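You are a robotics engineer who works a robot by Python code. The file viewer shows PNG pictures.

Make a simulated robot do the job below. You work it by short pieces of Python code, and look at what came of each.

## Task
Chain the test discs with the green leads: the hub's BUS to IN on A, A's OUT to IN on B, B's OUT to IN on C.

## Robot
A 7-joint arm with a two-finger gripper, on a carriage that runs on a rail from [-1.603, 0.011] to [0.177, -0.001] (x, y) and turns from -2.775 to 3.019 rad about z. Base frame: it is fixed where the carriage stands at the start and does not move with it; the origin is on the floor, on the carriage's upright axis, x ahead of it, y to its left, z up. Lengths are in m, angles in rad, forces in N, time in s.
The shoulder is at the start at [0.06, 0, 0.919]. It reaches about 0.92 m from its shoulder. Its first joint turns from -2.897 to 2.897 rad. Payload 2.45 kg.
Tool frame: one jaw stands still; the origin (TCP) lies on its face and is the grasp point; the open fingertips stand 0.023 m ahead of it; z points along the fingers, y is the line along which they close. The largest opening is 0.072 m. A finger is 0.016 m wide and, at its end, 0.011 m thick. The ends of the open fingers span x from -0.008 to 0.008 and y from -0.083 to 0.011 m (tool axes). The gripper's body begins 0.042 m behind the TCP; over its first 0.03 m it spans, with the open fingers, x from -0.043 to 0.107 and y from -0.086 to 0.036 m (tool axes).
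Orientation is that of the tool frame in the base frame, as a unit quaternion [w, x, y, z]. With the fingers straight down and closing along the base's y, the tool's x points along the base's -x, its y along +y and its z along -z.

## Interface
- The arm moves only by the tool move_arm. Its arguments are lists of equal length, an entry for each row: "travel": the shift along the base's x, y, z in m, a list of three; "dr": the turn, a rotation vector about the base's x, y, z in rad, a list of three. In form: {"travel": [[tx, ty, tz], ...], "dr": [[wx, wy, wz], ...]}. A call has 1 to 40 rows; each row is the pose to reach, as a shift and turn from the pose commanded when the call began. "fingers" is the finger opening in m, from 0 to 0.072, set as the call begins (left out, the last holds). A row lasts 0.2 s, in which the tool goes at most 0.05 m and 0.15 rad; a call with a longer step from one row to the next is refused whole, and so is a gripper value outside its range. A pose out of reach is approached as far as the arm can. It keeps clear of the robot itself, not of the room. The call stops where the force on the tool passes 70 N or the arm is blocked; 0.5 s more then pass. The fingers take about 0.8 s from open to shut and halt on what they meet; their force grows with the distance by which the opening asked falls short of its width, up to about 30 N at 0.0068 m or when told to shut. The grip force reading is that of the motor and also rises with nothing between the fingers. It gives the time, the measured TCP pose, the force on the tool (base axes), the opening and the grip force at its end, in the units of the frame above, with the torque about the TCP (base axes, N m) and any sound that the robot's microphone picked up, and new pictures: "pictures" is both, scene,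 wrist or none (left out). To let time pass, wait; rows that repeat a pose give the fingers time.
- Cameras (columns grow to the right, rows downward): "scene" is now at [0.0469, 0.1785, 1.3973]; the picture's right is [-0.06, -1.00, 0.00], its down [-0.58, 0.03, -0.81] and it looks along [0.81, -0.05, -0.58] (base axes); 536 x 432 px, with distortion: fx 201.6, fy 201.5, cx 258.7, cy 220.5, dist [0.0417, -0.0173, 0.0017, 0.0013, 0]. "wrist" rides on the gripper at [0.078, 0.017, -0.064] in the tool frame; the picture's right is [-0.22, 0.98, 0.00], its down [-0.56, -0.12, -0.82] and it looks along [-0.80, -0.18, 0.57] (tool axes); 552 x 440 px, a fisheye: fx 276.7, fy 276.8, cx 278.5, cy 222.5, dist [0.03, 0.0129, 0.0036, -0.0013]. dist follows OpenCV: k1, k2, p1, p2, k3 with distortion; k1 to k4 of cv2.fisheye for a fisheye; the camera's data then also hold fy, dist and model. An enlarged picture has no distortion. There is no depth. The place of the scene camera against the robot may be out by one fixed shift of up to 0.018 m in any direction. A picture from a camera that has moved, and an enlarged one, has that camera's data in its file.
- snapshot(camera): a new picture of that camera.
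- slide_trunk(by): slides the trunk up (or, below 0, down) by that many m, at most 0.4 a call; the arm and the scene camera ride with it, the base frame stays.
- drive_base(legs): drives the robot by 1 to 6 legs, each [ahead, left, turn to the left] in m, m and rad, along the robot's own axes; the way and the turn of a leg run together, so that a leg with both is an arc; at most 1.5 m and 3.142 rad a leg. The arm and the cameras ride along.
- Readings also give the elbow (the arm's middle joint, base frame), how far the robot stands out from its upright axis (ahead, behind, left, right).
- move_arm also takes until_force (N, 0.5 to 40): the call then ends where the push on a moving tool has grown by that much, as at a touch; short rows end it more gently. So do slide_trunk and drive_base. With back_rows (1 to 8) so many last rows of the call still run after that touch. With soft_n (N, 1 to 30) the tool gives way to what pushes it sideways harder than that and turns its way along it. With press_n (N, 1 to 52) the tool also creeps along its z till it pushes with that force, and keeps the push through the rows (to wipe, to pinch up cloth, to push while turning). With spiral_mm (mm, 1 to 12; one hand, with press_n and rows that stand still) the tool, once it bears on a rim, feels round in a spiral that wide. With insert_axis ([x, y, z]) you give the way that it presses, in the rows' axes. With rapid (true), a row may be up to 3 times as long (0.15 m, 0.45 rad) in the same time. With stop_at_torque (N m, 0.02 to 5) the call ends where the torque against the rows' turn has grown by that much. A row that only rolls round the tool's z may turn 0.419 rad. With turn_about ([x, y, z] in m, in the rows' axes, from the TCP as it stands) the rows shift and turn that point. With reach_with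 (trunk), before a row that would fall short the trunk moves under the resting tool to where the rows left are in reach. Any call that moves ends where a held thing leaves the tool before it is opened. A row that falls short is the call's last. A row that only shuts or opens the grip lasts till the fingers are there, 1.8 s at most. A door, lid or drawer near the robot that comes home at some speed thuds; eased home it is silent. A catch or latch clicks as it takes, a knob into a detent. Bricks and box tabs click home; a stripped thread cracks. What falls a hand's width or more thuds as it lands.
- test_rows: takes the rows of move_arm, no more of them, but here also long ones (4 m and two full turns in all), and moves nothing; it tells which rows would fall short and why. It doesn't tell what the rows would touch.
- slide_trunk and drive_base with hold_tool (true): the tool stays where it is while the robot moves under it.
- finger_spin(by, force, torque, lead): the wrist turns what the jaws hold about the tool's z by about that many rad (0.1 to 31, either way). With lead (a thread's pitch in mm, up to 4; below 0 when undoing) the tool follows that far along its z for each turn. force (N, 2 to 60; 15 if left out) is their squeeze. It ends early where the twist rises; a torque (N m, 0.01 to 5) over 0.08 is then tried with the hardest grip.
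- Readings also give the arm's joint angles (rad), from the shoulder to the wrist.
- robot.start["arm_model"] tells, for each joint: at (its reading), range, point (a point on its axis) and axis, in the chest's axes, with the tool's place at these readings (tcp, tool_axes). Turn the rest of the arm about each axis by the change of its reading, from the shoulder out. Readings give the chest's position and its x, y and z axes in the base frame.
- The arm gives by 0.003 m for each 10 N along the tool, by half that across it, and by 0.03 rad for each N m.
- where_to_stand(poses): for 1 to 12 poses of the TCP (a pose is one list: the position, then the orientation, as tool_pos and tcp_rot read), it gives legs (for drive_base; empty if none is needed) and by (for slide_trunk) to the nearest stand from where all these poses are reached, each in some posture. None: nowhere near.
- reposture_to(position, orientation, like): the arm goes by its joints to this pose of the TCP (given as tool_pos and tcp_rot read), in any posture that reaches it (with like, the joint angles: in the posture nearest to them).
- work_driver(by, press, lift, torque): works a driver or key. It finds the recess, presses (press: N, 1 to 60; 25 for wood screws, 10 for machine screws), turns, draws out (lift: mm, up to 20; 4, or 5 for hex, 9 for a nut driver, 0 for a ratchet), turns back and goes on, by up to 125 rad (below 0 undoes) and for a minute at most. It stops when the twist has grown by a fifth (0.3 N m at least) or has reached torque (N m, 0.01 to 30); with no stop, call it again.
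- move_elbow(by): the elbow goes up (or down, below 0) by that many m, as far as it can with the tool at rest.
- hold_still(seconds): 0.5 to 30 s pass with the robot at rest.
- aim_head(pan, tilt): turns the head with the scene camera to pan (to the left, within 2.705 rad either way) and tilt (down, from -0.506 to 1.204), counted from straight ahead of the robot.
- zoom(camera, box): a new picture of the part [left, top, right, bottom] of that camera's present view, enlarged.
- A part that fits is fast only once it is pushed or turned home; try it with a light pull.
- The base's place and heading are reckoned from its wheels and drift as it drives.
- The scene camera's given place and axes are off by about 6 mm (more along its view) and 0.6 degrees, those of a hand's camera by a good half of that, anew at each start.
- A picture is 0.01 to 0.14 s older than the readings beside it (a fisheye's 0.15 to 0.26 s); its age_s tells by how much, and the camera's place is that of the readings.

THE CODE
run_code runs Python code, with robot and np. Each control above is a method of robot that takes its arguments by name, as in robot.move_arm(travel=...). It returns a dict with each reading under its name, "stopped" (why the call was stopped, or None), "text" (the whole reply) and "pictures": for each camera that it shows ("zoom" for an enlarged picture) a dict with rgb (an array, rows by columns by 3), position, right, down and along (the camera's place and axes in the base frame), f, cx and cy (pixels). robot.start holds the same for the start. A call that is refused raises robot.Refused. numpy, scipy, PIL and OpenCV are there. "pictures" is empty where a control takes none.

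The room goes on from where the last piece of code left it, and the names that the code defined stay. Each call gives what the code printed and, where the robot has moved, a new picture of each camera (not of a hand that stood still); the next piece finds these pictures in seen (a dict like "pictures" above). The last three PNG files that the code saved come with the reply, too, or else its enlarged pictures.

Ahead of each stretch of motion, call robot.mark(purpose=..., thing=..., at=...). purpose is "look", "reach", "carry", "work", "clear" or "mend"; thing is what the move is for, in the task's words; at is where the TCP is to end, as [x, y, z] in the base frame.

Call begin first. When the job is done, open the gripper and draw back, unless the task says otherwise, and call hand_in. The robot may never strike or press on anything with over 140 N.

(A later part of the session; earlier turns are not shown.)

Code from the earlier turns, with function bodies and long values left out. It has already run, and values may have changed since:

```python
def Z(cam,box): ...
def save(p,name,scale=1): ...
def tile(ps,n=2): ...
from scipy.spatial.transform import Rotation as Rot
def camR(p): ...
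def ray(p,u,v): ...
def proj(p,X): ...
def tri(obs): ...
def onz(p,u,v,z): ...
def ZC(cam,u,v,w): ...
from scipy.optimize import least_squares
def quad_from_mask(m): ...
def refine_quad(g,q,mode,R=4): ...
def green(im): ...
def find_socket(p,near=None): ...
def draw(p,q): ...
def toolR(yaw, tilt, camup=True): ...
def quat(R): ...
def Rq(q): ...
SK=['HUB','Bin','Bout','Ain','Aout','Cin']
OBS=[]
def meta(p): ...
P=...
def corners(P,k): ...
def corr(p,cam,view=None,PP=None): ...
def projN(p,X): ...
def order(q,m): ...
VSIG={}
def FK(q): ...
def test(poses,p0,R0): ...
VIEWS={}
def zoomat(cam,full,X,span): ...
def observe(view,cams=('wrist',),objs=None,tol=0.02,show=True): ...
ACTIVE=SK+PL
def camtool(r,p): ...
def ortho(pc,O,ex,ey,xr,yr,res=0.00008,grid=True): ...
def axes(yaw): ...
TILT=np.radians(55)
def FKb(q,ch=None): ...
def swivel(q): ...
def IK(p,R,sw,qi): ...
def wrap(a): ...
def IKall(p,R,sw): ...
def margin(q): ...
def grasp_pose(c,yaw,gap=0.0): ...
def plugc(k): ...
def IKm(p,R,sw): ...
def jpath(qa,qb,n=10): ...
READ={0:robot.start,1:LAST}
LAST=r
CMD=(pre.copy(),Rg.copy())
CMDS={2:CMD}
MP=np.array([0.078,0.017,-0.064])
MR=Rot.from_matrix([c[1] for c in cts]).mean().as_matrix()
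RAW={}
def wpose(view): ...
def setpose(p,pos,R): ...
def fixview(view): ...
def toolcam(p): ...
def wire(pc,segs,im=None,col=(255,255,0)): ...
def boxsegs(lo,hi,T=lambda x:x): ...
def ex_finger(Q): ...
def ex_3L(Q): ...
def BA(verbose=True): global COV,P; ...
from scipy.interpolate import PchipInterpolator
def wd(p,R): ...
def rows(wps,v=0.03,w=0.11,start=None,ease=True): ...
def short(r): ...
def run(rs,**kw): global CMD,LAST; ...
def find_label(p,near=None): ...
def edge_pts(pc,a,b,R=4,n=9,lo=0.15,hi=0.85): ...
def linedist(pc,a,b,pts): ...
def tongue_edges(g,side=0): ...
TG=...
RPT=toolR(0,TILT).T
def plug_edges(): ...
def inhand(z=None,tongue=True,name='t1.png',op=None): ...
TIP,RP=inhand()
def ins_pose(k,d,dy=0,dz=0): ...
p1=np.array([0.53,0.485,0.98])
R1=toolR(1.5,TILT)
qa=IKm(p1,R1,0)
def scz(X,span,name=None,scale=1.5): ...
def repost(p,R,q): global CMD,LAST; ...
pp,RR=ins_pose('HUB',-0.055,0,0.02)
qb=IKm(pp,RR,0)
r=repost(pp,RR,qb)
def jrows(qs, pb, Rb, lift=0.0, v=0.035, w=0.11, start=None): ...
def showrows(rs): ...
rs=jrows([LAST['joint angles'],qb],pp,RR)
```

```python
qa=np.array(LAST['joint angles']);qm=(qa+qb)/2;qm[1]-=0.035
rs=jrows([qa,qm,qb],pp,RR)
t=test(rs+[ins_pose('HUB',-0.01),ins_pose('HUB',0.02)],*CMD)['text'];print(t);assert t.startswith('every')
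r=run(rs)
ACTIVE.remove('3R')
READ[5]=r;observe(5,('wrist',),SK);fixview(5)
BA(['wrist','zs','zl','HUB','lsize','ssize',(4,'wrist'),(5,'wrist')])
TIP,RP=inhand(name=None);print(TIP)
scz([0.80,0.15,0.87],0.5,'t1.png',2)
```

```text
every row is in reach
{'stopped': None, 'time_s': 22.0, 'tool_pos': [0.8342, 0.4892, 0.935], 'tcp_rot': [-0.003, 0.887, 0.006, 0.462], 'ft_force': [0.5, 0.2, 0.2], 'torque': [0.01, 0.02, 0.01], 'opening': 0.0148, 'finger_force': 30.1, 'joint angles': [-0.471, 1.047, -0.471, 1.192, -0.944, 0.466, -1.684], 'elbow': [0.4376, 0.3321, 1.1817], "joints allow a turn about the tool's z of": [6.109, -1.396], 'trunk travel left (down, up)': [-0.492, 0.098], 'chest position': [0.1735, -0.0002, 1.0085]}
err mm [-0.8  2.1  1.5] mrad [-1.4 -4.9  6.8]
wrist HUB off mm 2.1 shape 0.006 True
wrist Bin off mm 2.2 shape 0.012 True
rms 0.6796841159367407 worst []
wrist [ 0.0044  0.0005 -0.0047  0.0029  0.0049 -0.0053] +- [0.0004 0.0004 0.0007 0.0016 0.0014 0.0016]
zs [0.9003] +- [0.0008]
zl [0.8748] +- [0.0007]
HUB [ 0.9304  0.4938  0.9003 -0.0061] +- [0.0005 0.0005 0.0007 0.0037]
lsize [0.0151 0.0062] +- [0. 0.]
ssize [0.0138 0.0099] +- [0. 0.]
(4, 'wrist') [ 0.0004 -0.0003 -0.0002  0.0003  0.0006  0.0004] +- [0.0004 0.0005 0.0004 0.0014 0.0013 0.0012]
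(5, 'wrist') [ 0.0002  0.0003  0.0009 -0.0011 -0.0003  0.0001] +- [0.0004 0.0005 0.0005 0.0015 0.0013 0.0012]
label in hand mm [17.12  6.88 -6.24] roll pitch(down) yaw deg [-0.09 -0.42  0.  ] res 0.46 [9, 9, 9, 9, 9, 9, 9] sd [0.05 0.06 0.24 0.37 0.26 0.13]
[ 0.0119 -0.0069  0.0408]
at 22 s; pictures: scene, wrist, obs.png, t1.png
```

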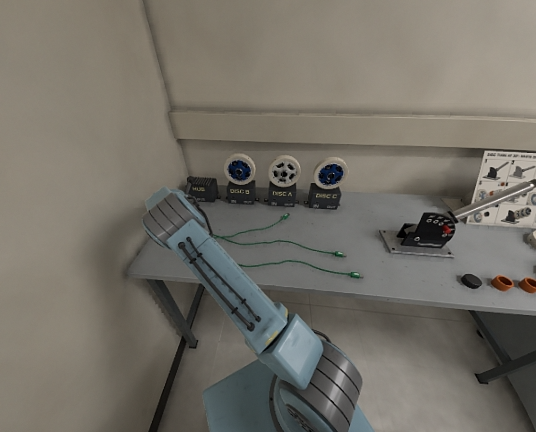

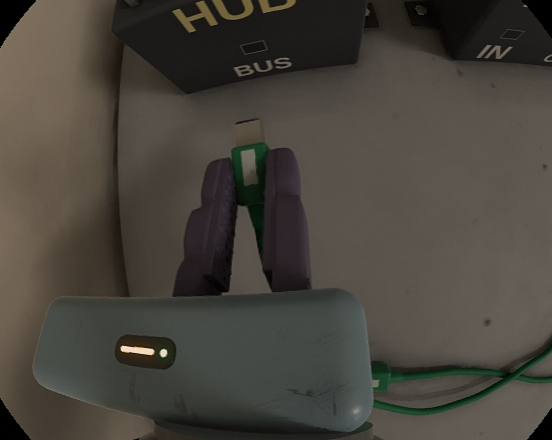

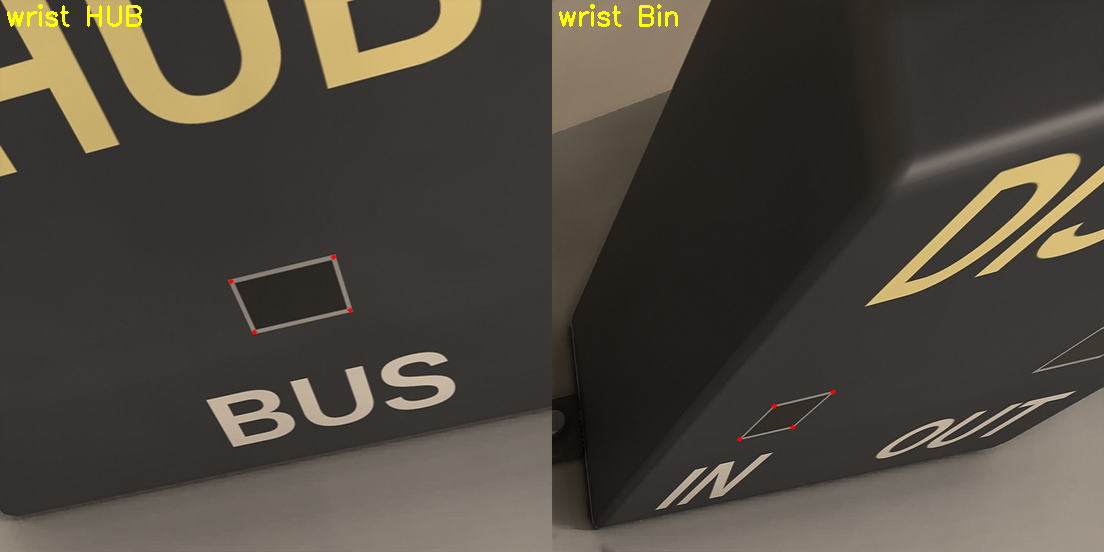

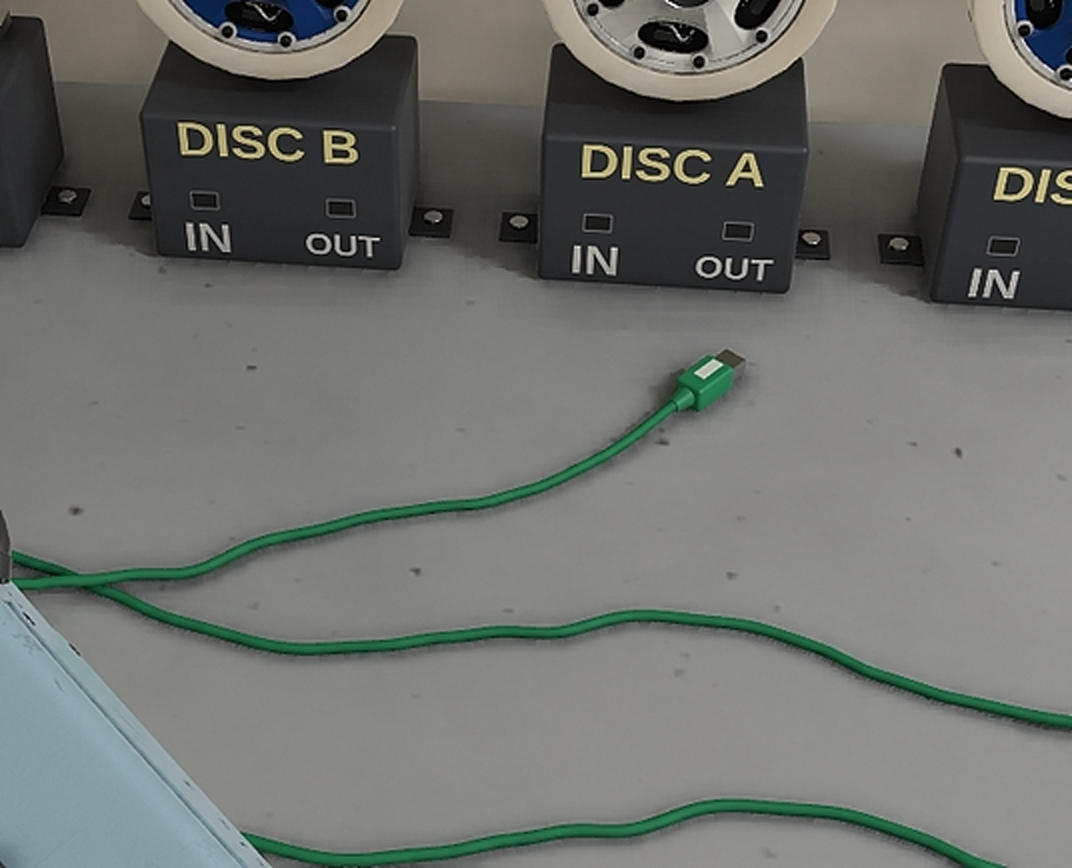

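```python
def toolpose(view):
    pc=corr(VIEWS[view,'wrist'],'wrist',view);tc=toolcam(meta(VIEWS[view,'wrist']))
    R=camR(pc)@camR(tc).T;return pc['position']-R@tc['position'],R
def rel(view,k):
    p,R=toolpose(view);A=np.array(axes(P[k][3]));e=A@(p+R@TIP-P[k][:3]);a=Rot.from_matrix(A@R@RP).as_rotvec()
    print('tip vs socket mm (in,left,up)',(e*1e3).round(2),'roll,pitch,yaw deg',np.degrees(a).round(2),'| true-cmd mm',((p-CMD[0])*1e3).round(1));return e,a
NV=[5]
def measure(k,show=True,tongue=True):
    global TIP,RP
    NV[0]+=1;v=NV[0];READ[v]=LAST;observe(v,('wrist',),[s for s in SK if s in ACTIVE],show=show);fixview(v)
    BA([k,(v,'wrist')]);TIP,RP=inhand(name=None,tongue=tongue);return rel(v,k)
r=run(rows([ins_pose('HUB',-0.025,0,0.003),ins_pose('HUB',-0.008)],v=0.015))
e,a=measure('HUB')
```

```text
{'stopped': None, 'time_s': 23.4, 'tool_pos': [0.8823, 0.4865, 0.9138], 'tcp_rot': [0.0, 0.888, -0.003, 0.46], 'ft_force': [-0.5, -0.7, 0.0], 'torque': [-0.01, -0.02, -0.01], 'opening': 0.0148, 'finger_force': 29.9, 'joint angles': [-0.347, 1.159, -0.377, 0.96, -0.913, 0.552, -1.826], 'elbow': [0.4801, 0.3167, 1.1398], "joints allow a turn about the tool's z of": [5.934, -1.222], 'trunk travel left (down, up)': [-0.492, 0.098], 'chest position': [0.1735, -0.0001, 1.0085]}
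err mm [ 0.1 -0.8 -0.4] mrad [ 1.1 -3.3  0.8]
wrist HUB off mm 4.3 shape 0.015 True
rms 0.6737142120895844 worst []
HUB [ 0.9306  0.493   0.9007 -0.0071] +- [0.0005 0.0005 0.0007 0.0034]
(6, 'wrist') [-0.0015  0.0017  0.0005 -0.001  -0.0007 -0.0004] +- [0.0005 0.0005 0.0005 0.0015 0.0015 0.0015]
label in hand mm [16.75  6.83 -6.02] roll pitch(down) yaw deg [ 0.02 -0.6  -0.09] res 0.5 [9, 9, 9, 9, 9, 9, 9] sd [0.05 0.06 0.24 0.38 0.26 0.13]
tip vs socket mm (in,left,up) [-9.54  1.6  -0.09] roll,pitch,yaw deg [ 0.22 -0.37  0.06] | true-cmd mm [-1.   0.7 -0.1]
at 23 s; pictures: scene, wrist, obs.png
```

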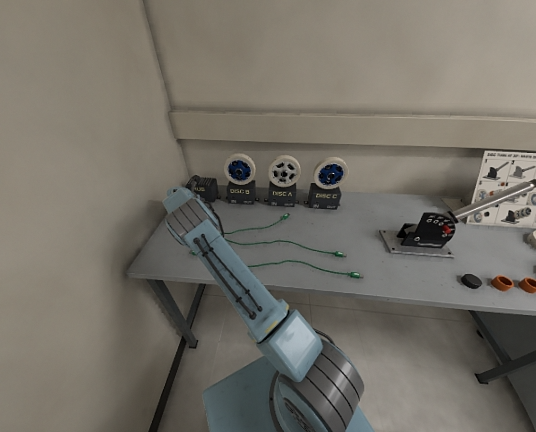

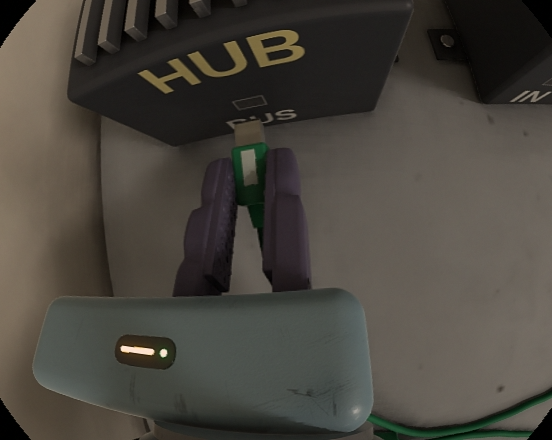

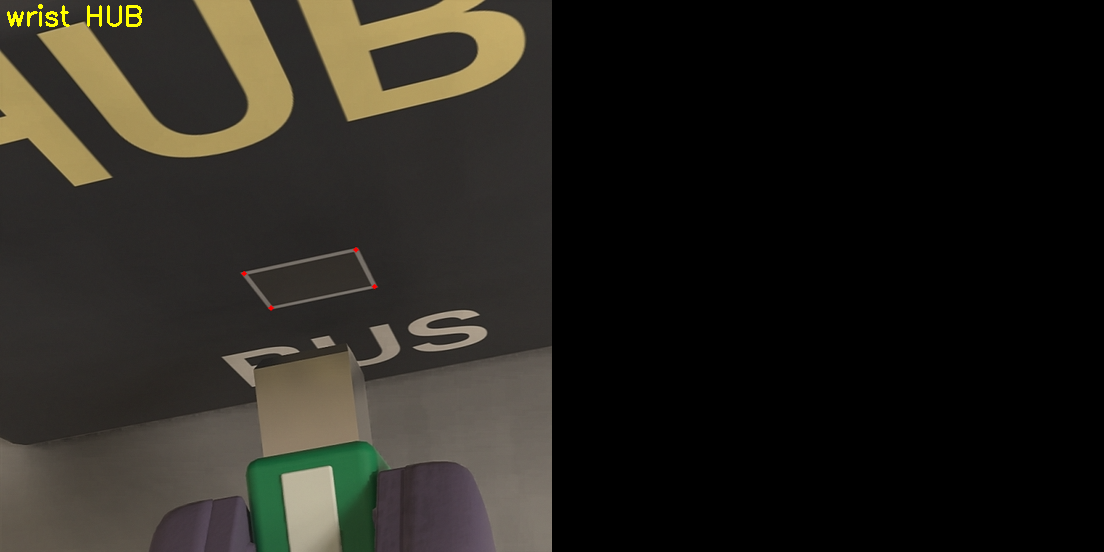

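```python
for v in range(7): 
    R=Rq(READ[v]['tcp_rot']);print(v,((RAW[v][0]-R@MP-READ[v]['tool_pos'])*1e3).round(1),(Rot.from_matrix(RAW[v][1]@MR.T@R.T).as_rotvec()*1e3).round(1),'true-read',((toolpose(v)[0]-READ[v]['tool_pos'])*1e3).round(1))
o6=[o for o in OBS if o['view']==6][0];print(o6['q']-[o6['p']['cx'],o6['p']['cy']],o6['p']['f'],o6['p']['age_s'])
NV[0]=5;e,a=measure('HUB',show=False)
o6=[o for o in OBS if o['view']==6][0];print(o6['q']-[o6['p']['cx'],o6['p']['cy']],o6['p']['f'],o6['p']['age_s'])
inhand(tongue=False,name=None);inhand()
```

```text
0 [-1.5 -0.7  0.3] [-1.6 -0.9 -0.4] true-read [-0.3 -1.6  1.2]
1 [0.1 1.2 0.8] [-0.9 -1.4  1. ] true-read [-0.5  0.4  0.5]
2 [ 0.8  0.2 -0.3] [ 1.6 -1.2 -2.8] true-read [ 0.7 -0.1 -0.7]
3 [0.4 1.  0.5] [2.  1.  1.9] true-read [ 0.6 -0.2  1.7]
4 [ 0.8 -0.5  2.1] [2.2 1.1 1.5] true-read [1.1 0.1 1.3]
5 [ 0.6 -1.4 -0.1] [-0.7 -0.9 -3.3] true-read [ 0.5 -1.3 -0.9]
6 [ 1.  -0.7  1. ] [-0.1 -1.9  0.5] true-read [-1.1  1.5  0.3]
[[-175.3142 -461.2887]
 [-148.3616 -426.927 ]
 [ -44.9549 -448.2665]
 [ -63.4942 -485.1209]] 988.9 0.227
wrist HUB off mm 3.3 shape 0.012 True
rms 0.6736792606458123 worst []
HUB [ 0.9306  0.493   0.9007 -0.0071] +- [0.0005 0.0005 0.0007 0.0034]
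(6, 'wrist') [-0.0015  0.0017  0.0005 -0.0011 -0.0007 -0.0004] +- [0.0005 0.0005 0.0005 0.0015 0.0015 0.0015]
label in hand mm [16.76  6.84 -6.05] roll pitch(down) yaw deg [ 0.02 -0.63 -0.09] res 0.49 [9, 9, 9, 9, 9, 8, 9] sd [0.05 0.06 0.24 0.37 0.26 0.13]
tip vs socket mm (in,left,up) [-9.55  1.6  -0.09] roll,pitch,yaw deg [ 0.22 -0.4   0.06] | true-cmd mm [-1.   0.7 -0.1]
[[-174.9128 -460.258 ]
 [-148.0659 -426.0025]
 [ -44.9001 -447.2738]
 [ -63.4316 -484.0405]] 986.5 0.227
label in hand mm [16.91  7.02 -6.74] roll pitch(down) yaw deg [-2.11 -2.61 -0.8 ] res 0.16 [9, 9, 9, 9] sd [0.1  0.12 0.47 0.95 1.26 0.33]
label in hand mm [16.76  6.84 -6.05] roll pitch(down) yaw deg [ 0.01 -0.63 -0.09] res 0.49 [9, 9, 9, 9, 9, 9, 9] sd [0.05 0.06 0.24 0.37 0.26 0.13]
at 23 s; pictures: t1.png
```

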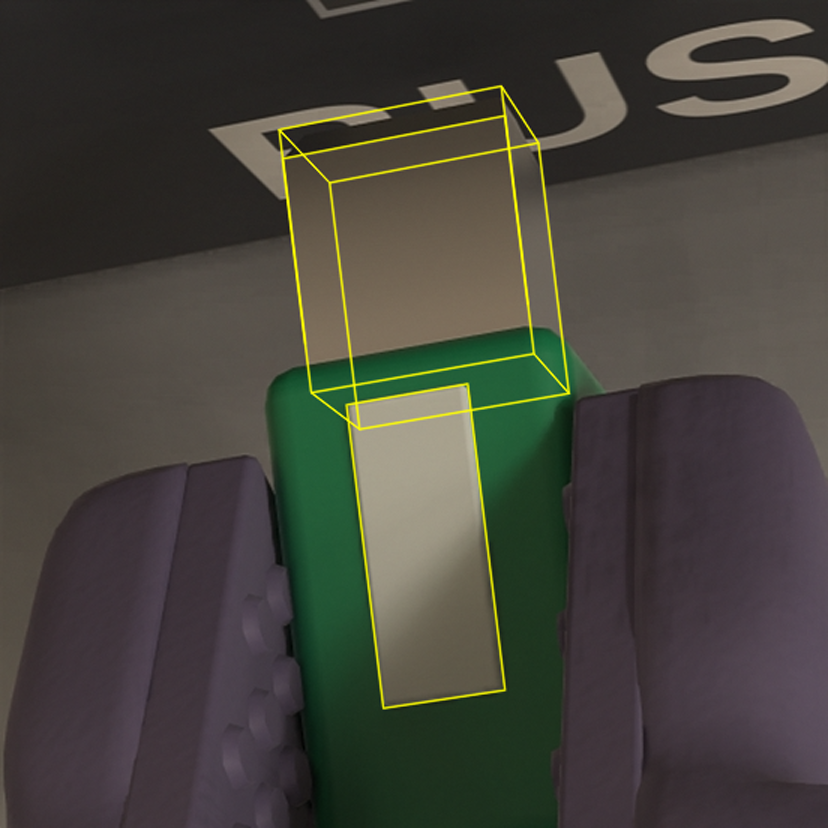

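```python
r=robot.hold_still(seconds=0.5);short(r);LAST=r
NV[0]=5;RAW.pop(6);e,a=measure('HUB',show=False)
o6=[o for o in OBS if o['view']==6][0];print((o6['q']-[o6['p']['cx'],o6['p']['cy']])*988.9/o6['p']['f'],o6['p']['f'],o6['p']['age_s'])
save(VIEWS[6,'wrist','HUB'],'t1.png')
```

```text
{'stopped': None, 'time_s': 23.9, 'tool_pos': [0.8823, 0.4866, 0.9139], 'tcp_rot': [0.0, 0.888, -0.003, 0.46], 'ft_force': [-0.4, 0.6, -0.3], 'mean force': [-0.3, -0.15, -0.15], 'torque': [0.0, -0.03, -0.01], 'opening': 0.0148, 'finger_force': 30.0, 'joint angles': [-0.347, 1.159, -0.377, 0.96, -0.913, 0.552, -1.826], 'elbow': [0.4801, 0.3167, 1.1398], 'trunk travel left (down, up)': [-0.492, 0.098], 'chest position': [0.1736, -0.0001, 1.0085]}
wrist HUB off mm 1.5 shape 0.005 True
rms 0.6734296185800093 worst []
HUB [ 0.9305  0.4933  0.9005 -0.0067] +- [0.0004 0.0005 0.0007 0.0034]
(6, 'wrist') [-0.0009  0.0007  0.0002 -0.0006 -0.0005 -0.0003] +- [0.0004 0.0004 0.0005 0.0015 0.0015 0.0015]
label in hand mm [16.9   6.89 -6.18] roll pitch(down) yaw deg [-0.01 -0.59 -0.05] res 0.52 [9, 9, 9, 9, 9, 9, 9] sd [0.05 0.06 0.24 0.37 0.26 0.13]
tip vs socket mm (in,left,up) [-8.28  0.71  0.28] roll,pitch,yaw deg [ 0.19 -0.39  0.05] | true-cmd mm [-0.   0.1  0.2]
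[[-180.0356 -447.9291]
 [-152.879  -414.7806]
 [ -49.9926 -435.7391]
 [ -68.9615 -471.3697]] 987.3 0.236
at 24 s; pictures: scene, wrist, t1.png
```

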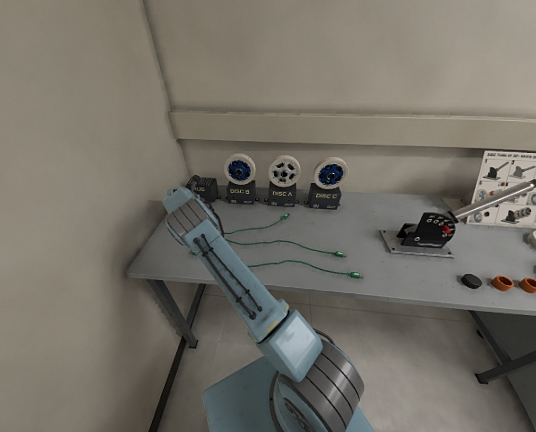

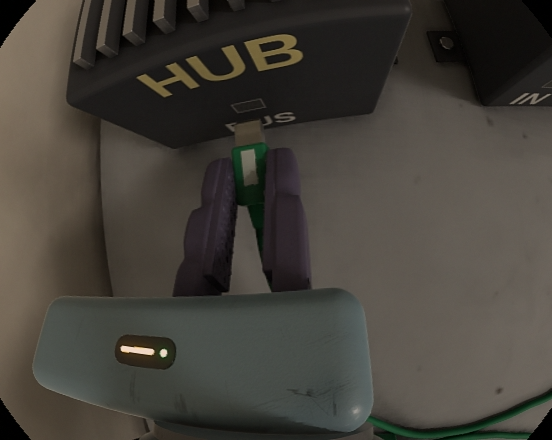

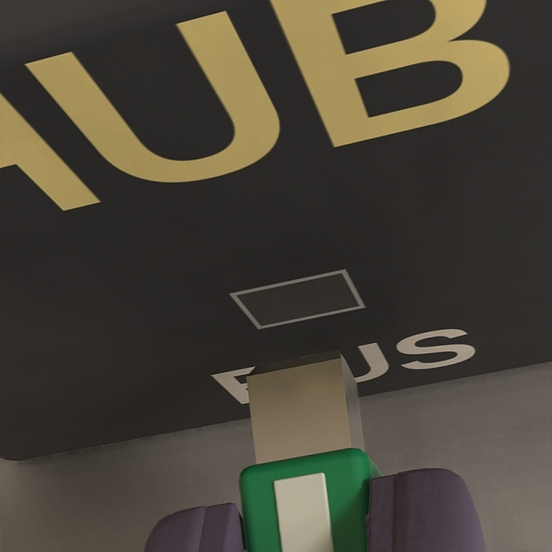

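```python
for v in (2,3,4,5): VSIG[v,'wrist']=(.0012,.003)
BA(['wrist','HUB','ssize','lsize']);TIP,RP=inhand(name=None);e,a=rel(6,'HUB')
def push_rows(k,e,depth=0.0195,step=0.0025):
    fw,lf,up=axes(P[k][3]);p0,R0=CMD;base=p0-lf*e[1]-up*e[2]
    L=depth-e[0];n=int(np.ceil(L/step))
    return [(base+fw*L*(i+1)/n,R0) for i in range(n)]
rs=push_rows('HUB',e)
robot.mark(purpose='work',thing="plug into the hub's BUS",at=ins_pose('HUB',0.0135)[0].tolist())
r=run(rs,until_force=22)
print('tip depth by reading',np.array(r['tool_pos'])+Rq(r['tcp_rot'])@TIP-P['HUB'][:3])
save(Z('wrist',[195,100,305,210]),'t1.png',1.6)
```

```text
rms 0.6715773031940249 worst []
wrist [ 0.0043  0.0007 -0.0044  0.0037  0.0039 -0.004 ] +- [0.0005 0.0004 0.0008 0.0016 0.0017 0.0018]
HUB [ 0.9308  0.493   0.9    -0.0073] +- [0.0006 0.0006 0.0009 0.0036]
ssize [0.0138 0.0099] +- [0. 0.]
lsize [0.0151 0.0062] +- [0. 0.]
label in hand mm [17.07  7.12 -6.56] roll pitch(down) yaw deg [ 0.01 -0.56 -0.07] res 0.51 [9, 9, 9, 9, 9, 9, 9] sd [0.05 0.06 0.24 0.37 0.26 0.13]
tip vs socket mm (in,left,up) [-8.29  0.71  0.3 ] roll,pitch,yaw deg [ 0.19 -0.36  0.07] | true-cmd mm [ 0.1 -0.4  0.1]
{'stopped': None, 'time_s': 26.5, 'tool_pos': [0.9031, 0.4873, 0.9144], 'tcp_rot': [0.001, 0.89, -0.004, 0.456], 'ft_force': [-20.4, -4.5, -0.2], 'torque': [-0.12, 0.25, -0.03], 'opening': 0.0148, 'finger_force': 29.9, 'joint angles': [-0.279, 1.211, -0.307, 0.813, -0.888, 0.628, -1.962], 'elbow': [0.5022, 0.3062, 1.1154], "joints allow a turn about the tool's z of": [5.934, -1.047], 'trunk travel left (down, up)': [-0.492, 0.098], 'chest position': [0.1723, -0.0021, 1.0084], 'heard': 'snap'}
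err mm [-6.9  1.   0.5] mrad [ 0.3  5.7 -1.9]
tip depth by reading [ 0.0124  0.0011 -0.    ]
at 27 s; pictures: scene, wrist, t1.png
```

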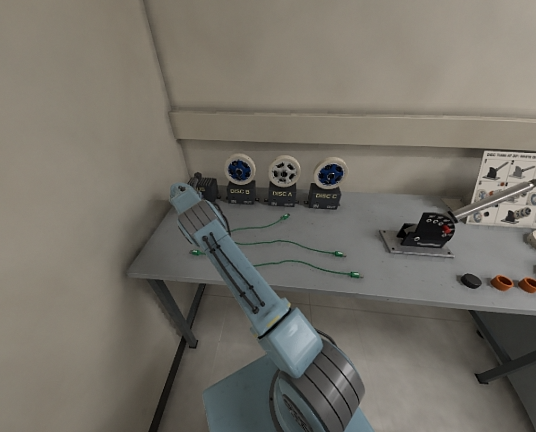

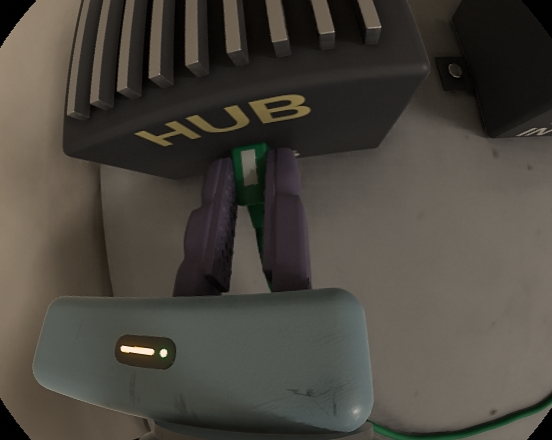

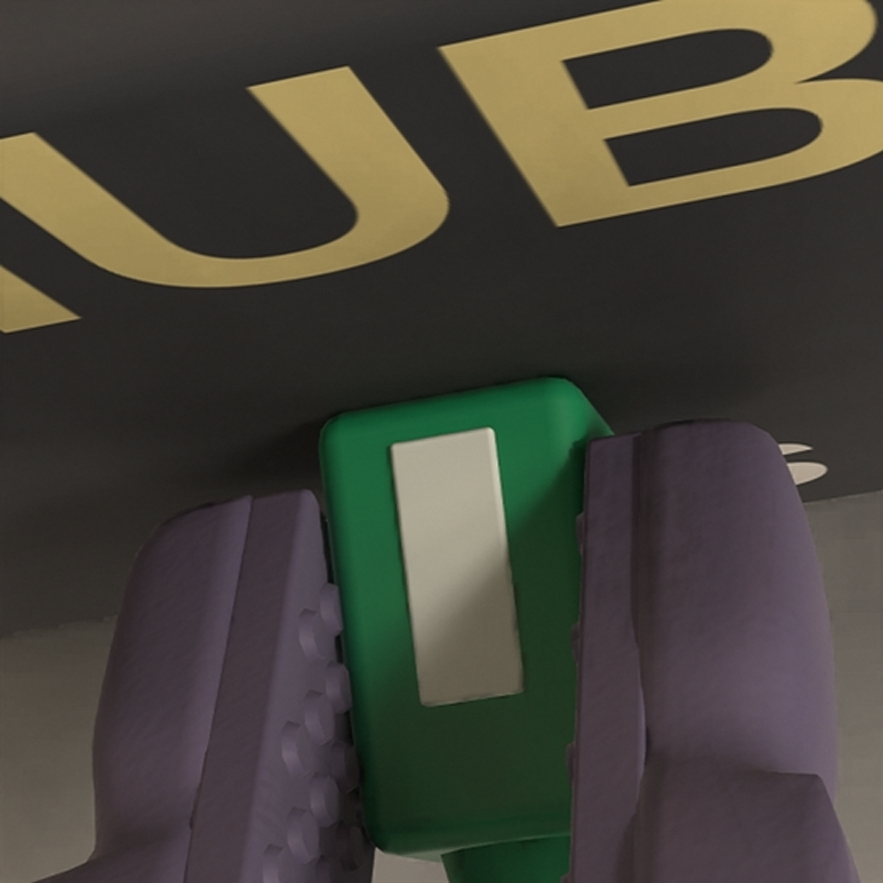

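```python
def pull(k,newton=4.0):
    fw=axes(P[k][3])[0];F=-np.array(LAST.get('mean force',LAST['ft_force']))@fw;p0,R0=CMD;d=(F+newton)/3200
    robot.mark(purpose='work',thing='light pull on the plug in '+NAME[k],at=ins_pose(k,0.013)[0].tolist())
    r=run([(p0-fw*d*s,R0) for s in (0.5,0.85,1,1,1)],pictures='none')
    print('tip depth by reading',np.array(r['tool_pos'])+Rq(r['tcp_rot'])@TIP-P[k][:3]);return r
NAME={'HUB':"the hub's BUS",'Ain':'IN on A','Aout':"A's OUT",'Bin':'IN on B','Bout':"B's OUT",'Cin':'IN on C'}
r=pull('HUB')
a_=Z('wrist',[195,100,305,210])
def locate(k,guess,cam='scene',span=0.08,view=None):
    full=VIEWS[1,'scene'] if cam=='scene' else VIEWS[view,'wrist'];view=1 if cam=='scene' else view
    z=zoomat(cam,full,np.r_[guess[:2],P['zl']],span);setpose(z,full['position'],camR(full));pc=corr(z,cam,view)
    q=find_label(z,projN(pc,np.r_[guess[:2],P['zl']])[0])
    if q is None: print('no label');return None,z['rgb']
    X=np.array([onz(pc,u,v,P['zl'][0]) for u,v in q]);d1=X[0]-X[1]+X[3]-X[2];d2=X[1]-X[2]+X[0]-X[3];d=d1 if np.linalg.norm(d1)>np.linalg.norm(d2) else d2
    yaw=np.arctan2(d[1],d[0]);yaw=guess[-1]+wrap(2*(yaw-guess[-1]))/2
    out=np.r_[X.mean(0),yaw];print(k,out,'label size mm',sorted([round(np.linalg.norm(d1)*500,2),round(np.linalg.norm(d2)*500,2)]),'skew deg %.1f'%np.degrees(np.arcsin(d1@d2/np.linalg.norm(d1)/np.linalg.norm(d2))))
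    return out,draw(z,q)
SC=corr(VIEWS[1,'scene'],'scene',1)
L3R,im=locate('3R',np.r_[onz(SC,286,215,0.875)[:2],-0.7])
save(tile([a_,im]),'t1.png')
```

```text
{'stopped': None, 'time_s': 27.8, 'tool_pos': [0.903, 0.4872, 0.914], 'tcp_rot': [-0.001, 0.888, -0.003, 0.46], 'ft_force': [2.4, 1.3, -1.5], 'mean force': [3.3, 2.14, -1.37], 'torque': [-0.02, 0.0, 0.07], 'opening': 0.0148, 'finger_force': 29.8, 'joint angles': [-0.291, 1.203, -0.326, 0.84, -0.897, 0.604, -1.923], 'elbow': [0.4967, 0.3132, 1.1234], "joints allow a turn about the tool's z of": [5.934, -1.047], 'trunk travel left (down, up)': [-0.492, 0.098], 'chest position': [0.1746, -0.0014, 1.0093]}
err mm [0.7 0.8 0.1] mrad [ 2.9 -3.3  1.7]
tip depth by reading [ 0.0124  0.0012 -0.    ]
3R [ 0.8473  0.0699  0.8746 -0.7734] label size mm [np.float64(6.43), np.float64(15.16)] skew deg -0.2
at 28 s; pictures: scene, wrist, t1.png
```

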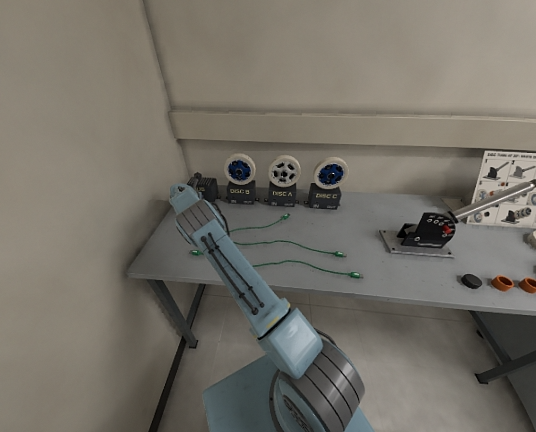

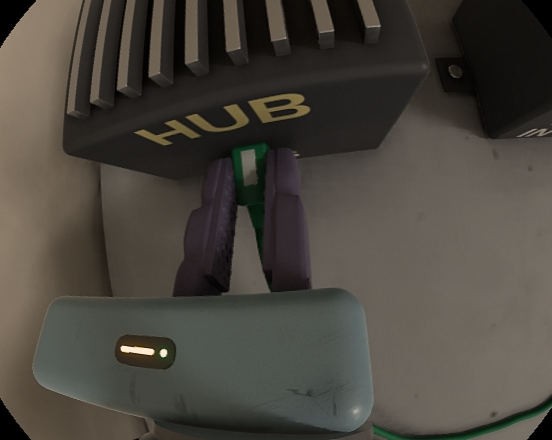

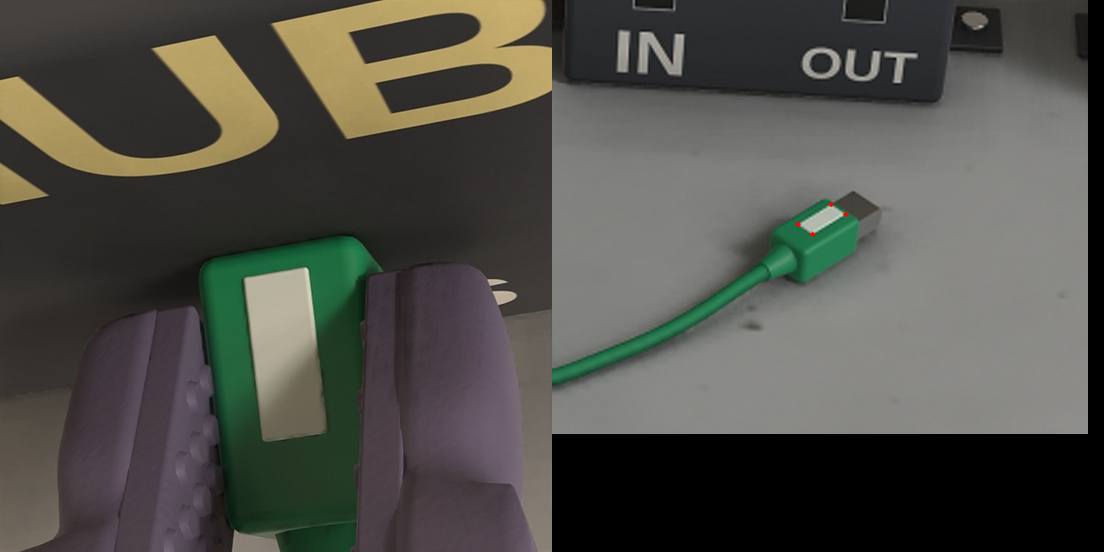

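```python
def lab2c(L):
    fw,lf,up=axes(L[3]);return L[:3]-0.0033*fw-0.0072*up
def release_wps(k):
    fw,lf,up=axes(P[k][3]);p0,R0=CMD
    return [(p0-lf*0.003-fw*0.004+up*0.004,R0),(p0-lf*0.004-fw*0.03+up*0.03,R0)]
pg,Rg=grasp_pose(lab2c(L3R),L3R[3],0.003);fw=axes(L3R[3])[0]
pre=pg+[0,0,0.035]-fw*0.008
rel_=rows(release_wps('HUB'),v=0.012,ease=False)
rs=rows([(np.array([0.83,0.44,0.975]),toolR(-0.08,TILT)),(np.array([0.815,0.17,0.965]),toolR(-0.6,TILT)),(pre,Rg)],v=0.036,start=rel_[-1])
print(len(rel_),len(rs))
print(test(rel_+rs+[(pg,Rg),(pg+[0,0,0.03],Rg),ins_pose('Ain',-0.04,0,0.01),ins_pose('Ain',0.02)],*CMD)['text'])
for sw in (-.7,-.5,-.25,0,.25,.5): print(sw,IKm(pg,Rg,sw),IKm(*ins_pose('Ain',0),sw))
```

```text
4 16
every row is in reach
-0.7 [ 0.8008  1.0427  0.8402  1.801  -2.4666  1.651  -1.2847] [ 0.9281  0.9915  0.8777  1.7831 -2.5669  0.8873 -1.4072]
-0.5 [ 0.6771  0.9487  0.6299  1.801  -2.2976  1.445  -1.1417] [ 0.8048  0.8947  0.6613  1.7831 -2.5622  0.7443 -1.1815]
-0.25 [ 0.4802  0.8677  0.3296  1.801  -2.1051  1.1893 -0.9917] [ 0.6028  0.8103  0.3479  1.7831 -2.6365  0.5801 -0.8393]
0 [ 0.2511  0.8388 -0.0003  1.801  -1.922   0.9353 -0.871 ] [ 0.363   0.7801 -0.0004  1.7831 -2.8578  0.4533 -0.3785]
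0.25 [ 0.0219  0.8678 -0.3302  1.801  -1.7317  0.6834 -0.7849] [ 0.1233  0.8104 -0.3486  1.7829  0.0895 -0.4039 -2.7221]
0.5 [-0.1749  0.9489 -0.6304  1.801  -1.4942  0.4355 -0.7655] [-0.0786  0.8948 -0.6618  1.7829 -0.3018 -0.4587 -2.1323]
at 28 s; pictures: scene, wrist
```

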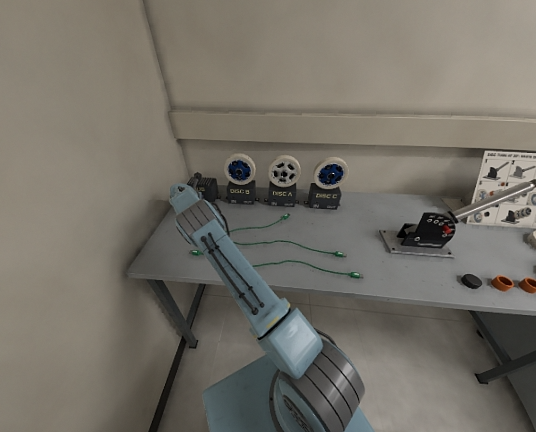

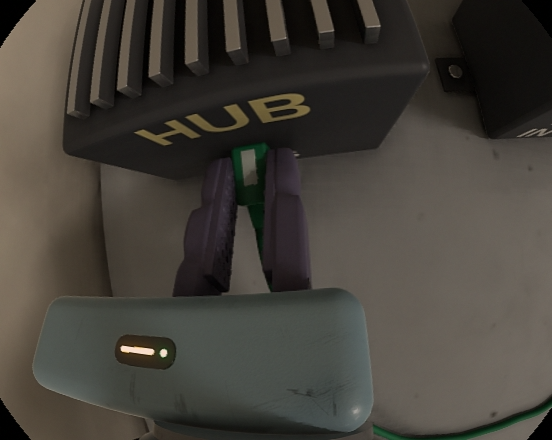

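```python
robot.mark(purpose='clear',thing="plug in the hub's BUS",at=rel_[-1][0].tolist())
r=run([CMD]+rel_,fingers=0.028,pictures='none');assert not r['stopped']
a_=Z('wrist',[175,50,335,210])
robot.mark(purpose='reach',thing='other plug of the first green lead',at=pg.tolist())
r=run(rs,pictures='none');assert not r['stopped']
def settle():
    global LAST
    LAST=robot.hold_still(seconds=0.5)
def wpose(view):
    f=VIEWS[view,'wrist'];RAW.setdefault(view,(f['position'].copy(),camR(f)))
    pc,Rc=RAW[view];r=READ[view];Rt=Rq(r['tcp_rot'])
    R=Rot.from_matrix([Rc,Rt@MR]).mean().as_matrix();pos=0.5*(pc+np.array(r['tool_pos'])+R@MR.T@MP)
    if view>6 and view in CMDS: pos=0.6*pos+0.4*(CMDS[view][0]+R@MR.T@MP)
    return pos,R
def newview(objs=None,show=False):
    settle();NV[0]+=1;v=NV[0];READ[v]=LAST;CMDS[v]=CMD
    observe(v,('wrist',),objs or [s for s in SK if s in ACTIVE],show=show,tol=0.008);fixview(v);return v
def measure(k,show=True,tongue=True):
    global TIP,RP
    v=newview(show=show);BA([k,(v,'wrist')]);TIP,RP=inhand(name='t2.png',tongue=tongue);return rel(v,k)
ACTIVE.remove('HUB')
v=newview();L,im=locate('3R',L3R,'wrist',0.06,v)
save(tile([a_,im]),'t1.png')
```

```text
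{'stopped': None, 'time_s': 29.7, 'tool_pos': [0.872, 0.4812, 0.9425], 'tcp_rot': [-0.001, 0.888, -0.003, 0.46], 'ft_force': [0.4, 0.7, -0.1], 'torque': [0.0, 0.01, 0.01], 'opening': 0.0275, 'finger_force': 0.1, 'joint angles': [-0.363, 1.084, -0.38, 1.037, -0.922, 0.546, -1.829], 'elbow': [0.4684, 0.3163, 1.1682], "joints allow a turn about the tool's z of": [6.109, -1.222], 'trunk travel left (down, up)': [-0.492, 0.098], 'chest position': [0.1745, -0.0015, 1.0093]}
err mm [-0.3 -1.4 -1.4] mrad [ 2.9 -3.3  1.7]
{'stopped': None, 'time_s': 33.4, 'tool_pos': [0.822, 0.078, 0.9173], 'tcp_rot': [0.171, 0.823, -0.334, 0.426], 'ft_force': [-1.0, 0.6, 0.2], 'torque': [0.0, 0.01, -0.02], 'opening': 0.0275, 'finger_force': 0.1, 'joint angles': [-0.346, 0.983, -0.897, 1.82, -0.934, 0.246, -1.166], 'elbow': [0.4703, 0.2819, 1.2122], "joints allow a turn about the tool's z of": [6.283, -2.094], 'trunk travel left (down, up)': [-0.492, 0.098], 'chest position': [0.1742, -0.0015, 1.009]}
err mm [-0.3 -1.   0.6] mrad [6.3 2.1 3.9]
wrist Bin off mm 0.9 shape 0.003 True
wrist Bout off mm 0.8 shape 0.003 True
wrist Ain off mm 0.5 shape 0.003 True
wrist Aout off mm 0.3 shape 0.003 True
3R [ 0.8469  0.0714  0.8746 -0.7696] label size mm [np.float64(6.04), np.float64(15.05)] skew deg 0.1
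at 34 s; pictures: scene, wrist, t1.png
```

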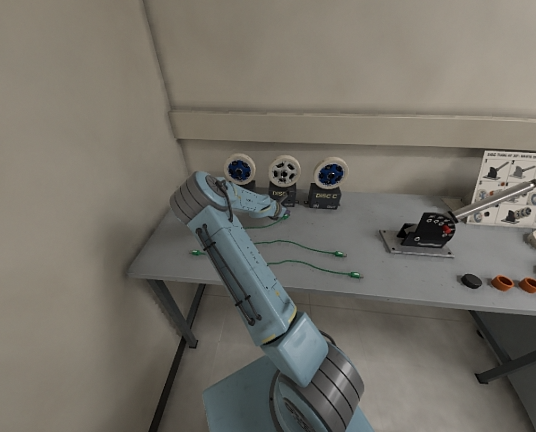

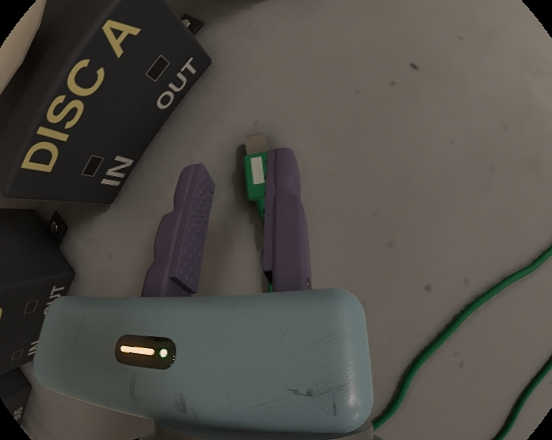

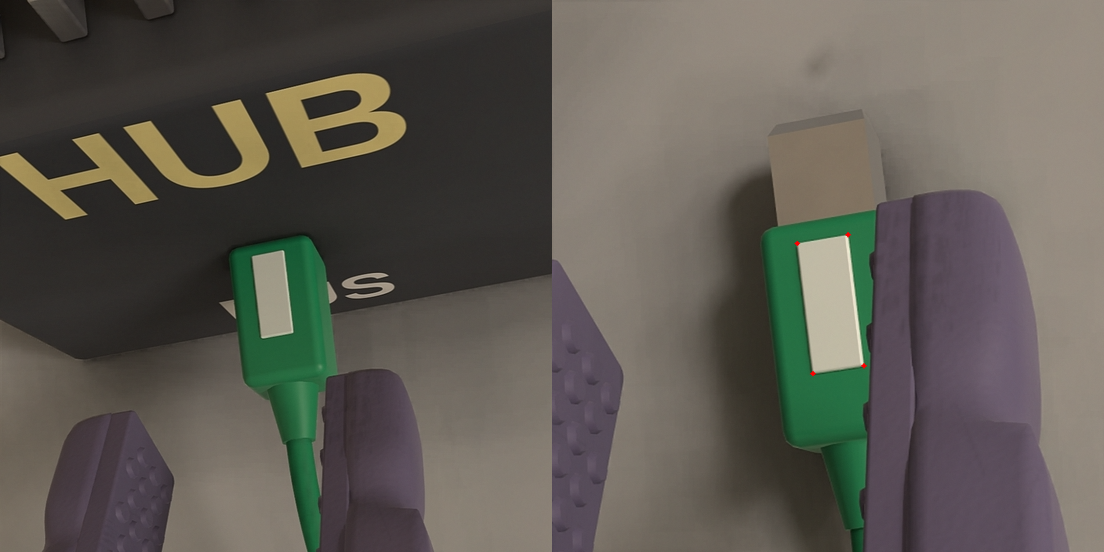

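```python
BA(['Ain',(v,'wrist')]);L,im=locate('3R',L3R,'wrist',0.06,v)
def grab(L):
    global TIP,RP
    pg,Rg=grasp_pose(lab2c(L),L[3],0.002)
    rs=rows([(pg+[0,0,0.018],Rg),(pg,Rg)],v=0.012)
    r=run(rs,pictures='none');assert not r['stopped'] and np.linalg.norm(r['ft_force'])<4
    r=run([CMD],fingers=0.0,pictures='none');assert 0.013<r['opening']<0.0165
    TIP,RP=inhand()
grab(L)
pi_,Ri_=ins_pose('Ain',-0.008)
rs=rows([(CMD[0]+[0,0.002,0.02],CMD[1]),ins_pose('Ain',-0.03,0,0.003),(pi_,Ri_)],v=0.02)
print(len(rs),test(rs+[ins_pose('Ain',0.02)],*CMD)['text'])
```

```text
rms 0.658363666275412 worst []
Ain [ 0.9275  0.128   0.9    -0.0084] +- [0.0007 0.0005 0.0009 0.003 ]
(7, 'wrist') [ 0.0001 -0.0005 -0.0003  0.001   0.0006  0.    ] +- [0.0005 0.0005 0.0004 0.0013 0.0013 0.0011]
3R [ 0.8473  0.0707  0.8746 -0.7695] label size mm [np.float64(6.03), np.float64(15.06)] skew deg 0.0
{'stopped': None, 'time_s': 35.2, 'tool_pos': [0.8295, 0.0741, 0.8829], 'tcp_rot': [0.171, 0.823, -0.334, 0.426], 'ft_force': [-0.8, -0.2, 0.5], 'torque': [0.0, -0.01, -0.01], 'opening': 0.0275, 'finger_force': 0.1, 'joint angles': [-0.337, 1.08, -0.909, 1.798, -0.911, 0.185, -1.091], 'elbow': [0.4851, 0.2961, 1.1781], "joints allow a turn about the tool's z of": [6.283, -2.094], 'trunk travel left (down, up)': [-0.492, 0.098], 'chest position': [0.1742, -0.0016, 1.009]}
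err mm [ 0.8 -0.7  1.2] mrad [6.3 2.1 0.1]
{'stopped': None, 'time_s': 35.9, 'tool_pos': [0.8296, 0.0743, 0.8831], 'tcp_rot': [0.172, 0.822, -0.334, 0.428], 'ft_force': [-0.4, 0.8, 0.7], 'mean force': [0.27, -0.09, 0.37], 'torque': [0.0, -0.02, 0.04], 'opening': 0.0149, 'finger_force': 29.8, 'joint angles': [-0.337, 1.08, -0.911, 1.798, -0.911, 0.185, -1.089], 'elbow': [0.4851, 0.2961, 1.1781], "joints allow a turn about the tool's z of": [6.283, -2.094], 'trunk travel left (down, up)': [-0.492, 0.098], 'chest position': [0.1743, -0.0015, 1.009]}
err mm [ 0.9 -0.5  1.4] mrad [ 3.  -1.4 -0.8]
label in hand mm [ 16.32   7.74 -10.04] roll pitch(down) yaw deg [-0.43 -7.43 -1.89] res 0.57 [9, 9, 9, 9, 9, 9, 9] sd [0.05 0.06 0.23 0.45 0.36 0.14]
13 every row is in reach
at 36 s; pictures: scene, wrist, t1.png
```

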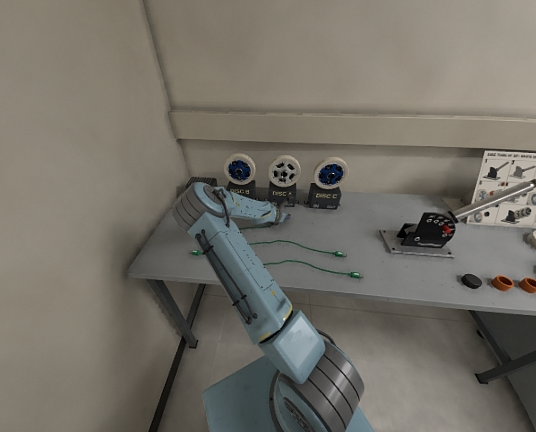

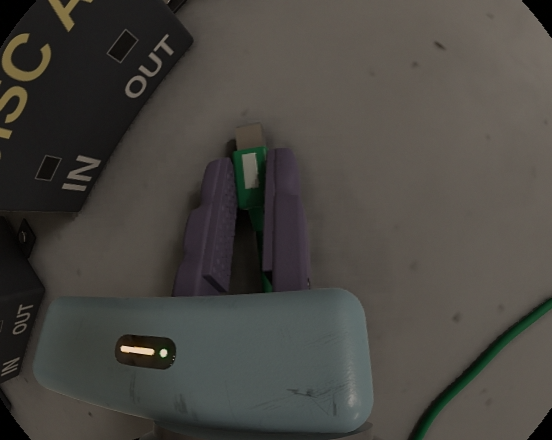

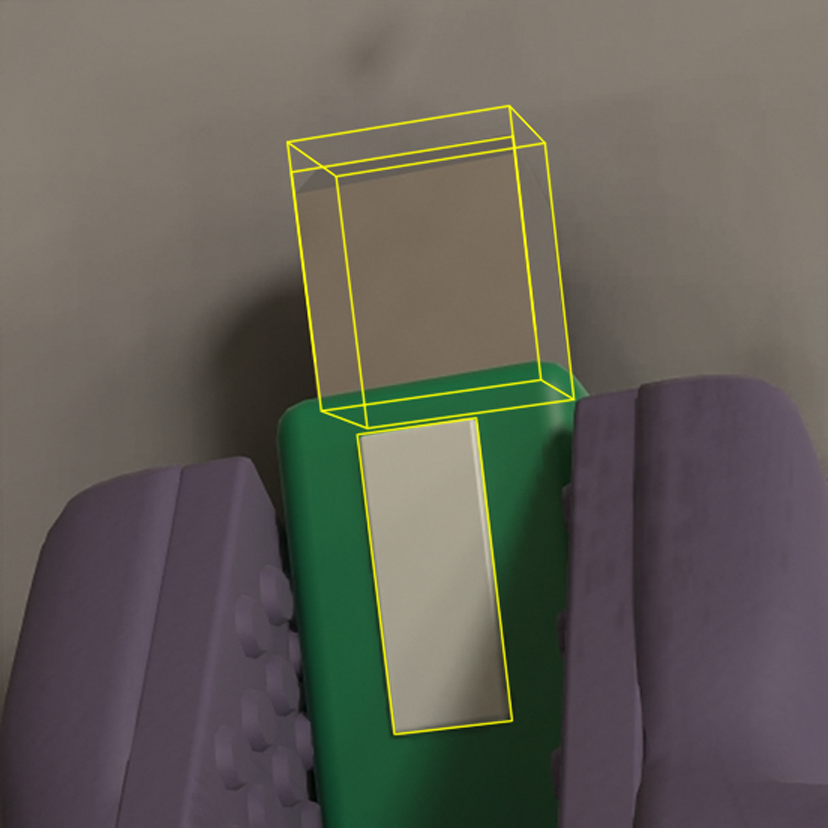

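```python
def inhand(z=None,tongue=True,name='t1.png',op=None,pitch0=0.0):
    z=z or Z('wrist',[205,110,295,200]);pc=toolcam(z);op=op or LAST['opening']
    x0=np.array([.0165,op/2-.0003,-.0068,0,pitch0,0]);sg=np.array([.004,.0005,.002,.015,.06,.02]);s1=np.array([.004,.0005,.002,.005,.004,.005])
    T=lambda x,X:(x[:3]+np.array(X)@Rot.from_rotvec(x[3:]).as_matrix().T)@RPT.T
    E=plug_edges();E=E if tongue else E[:4]
    m=projN(pc,T(x0,E[:4,0]));q=order(find_label(z,m.mean(0)),m)
    x=least_squares(lambda x:np.r_[((projN(pc,T(x,E[:4,0]))-q)/.7).ravel(),(x-x0)/s1],x0,x_scale=sg).x
    for R_ in (7,3):
        pts=[edge_pts(pc,*T(x,e),R=R_ if i>3 else 2.5) for i,e in enumerate(E)]
        s=least_squares(lambda x:np.concatenate([linedist(pc,*T(x,e),pt)/.7 for e,pt in zip(E,pts)]+[(x-x0)/sg]),x,x_scale=sg,loss='soft_l1');x=s.x
    print('label in hand mm',(x[:3]*1e3).round(2),'roll pitch(down) yaw deg',np.degrees(x[3:]).round(2),'res',np.abs(s.fun[:-6]).mean().round(2),[len(p) for p in pts])
    if name: save(wire(pc,[T(x,e) for e in E]+boxsegs((.0095,-TG[1],-TG[0]-TG[3]),(TG[2]+.0015,TG[1],-TG[0]),lambda X:T(x,X))),name,1.2)
    return T(x,[TG[2]+.0015,0,-TG[0]-TG[3]/2]),RPT@Rot.from_rotvec(x[3:]).as_matrix()
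TIP,RP=inhand();print(TIP)
```

```text
label in hand mm [15.98  7.29 -8.26] roll pitch(down) yaw deg [ 0.36 -0.02 -0.15] res 0.71 [9, 9, 9, 9, 9, 9, 9]
[ 0.0095 -0.0073  0.041 ]
at 36 s; pictures: t1.png
```

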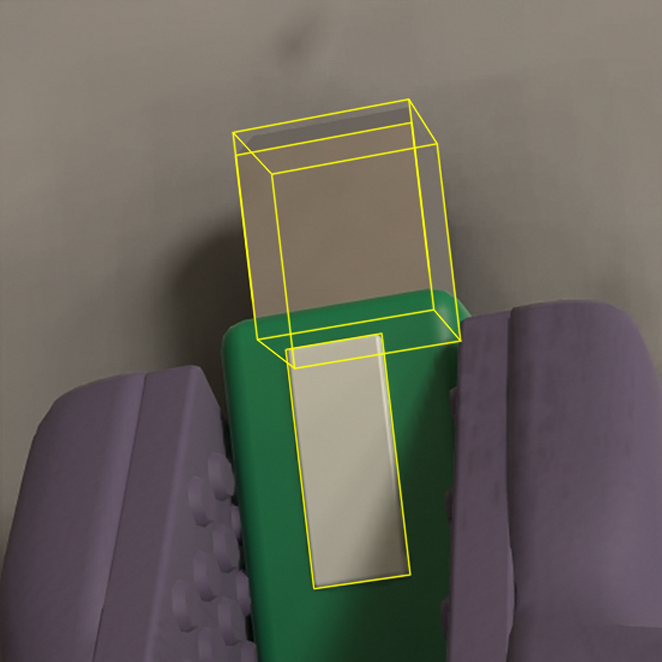

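```python
def check(rs,extra=()):
    t=test(list(rs)+list(extra),*CMD)['text'];print(len(rs),t);assert t.startswith('every')
rs=rows([(CMD[0]+[0,0.002,0.02],CMD[1]),ins_pose('Ain',-0.03,0,0.003),ins_pose('Ain',-0.008)],v=0.02)
check(rs,[ins_pose('Ain',0.02)])
robot.mark(purpose='carry',thing='first green lead to IN on A',at=ins_pose('Ain',0.013)[0].tolist())
r=run(rs,pictures='none');assert not r['stopped']
e,a=measure('Ain')
```

```text
12 every row is in reach
{'stopped': None, 'time_s': 38.7, 'tool_pos': [0.8804, 0.1204, 0.9161], 'tcp_rot': [0.006, 0.888, 0.0, 0.46], 'ft_force': [0.6, 0.2, -1.5], 'torque': [0.02, -0.01, 0.01], 'opening': 0.0149, 'finger_force': 29.7, 'joint angles': [-0.372, 1.236, -1.248, 1.812, -0.559, -0.836, -1.248], 'elbow': [0.4914, 0.316, 1.1327], "joints allow a turn about the tool's z of": [6.283, -2.967], 'trunk travel left (down, up)': [-0.492, 0.098], 'chest position': [0.1744, -0.0016, 1.009]}
err mm [-0.  -0.7  0.3] mrad [-4.3  3.6  0.2]
wrist Bout off mm 2.8 shape 0.005 True
wrist Ain off mm 2.8 shape 0.009 True
wrist Aout off mm 2.7 shape 0.010 True
rms 0.6476125149422518 worst []
Ain [ 0.9276  0.1282  0.9001 -0.0079] +- [0.0006 0.0005 0.0008 0.0022]
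(8, 'wrist') [ 0.0003  0.0002  0.0001 -0.0003  0.0002  0.0001] +- [0.0004 0.0004 0.0003 0.0014 0.0011 0.001 ]
label in hand mm [15.92  7.11 -8.33] roll pitch(down) yaw deg [ 0.23 -0.21 -0.42] res 0.51 [9, 9, 9, 9, 9, 9, 9]
tip vs socket mm (in,left,up) [-7.66 -0.85  0.15] roll,pitch,yaw deg [-0.38 -0.1  -0.2 ] | true-cmd mm [ 0.5 -0.4  0.3]
at 39 s; pictures: scene, wrist, obs.png, t2.png
```

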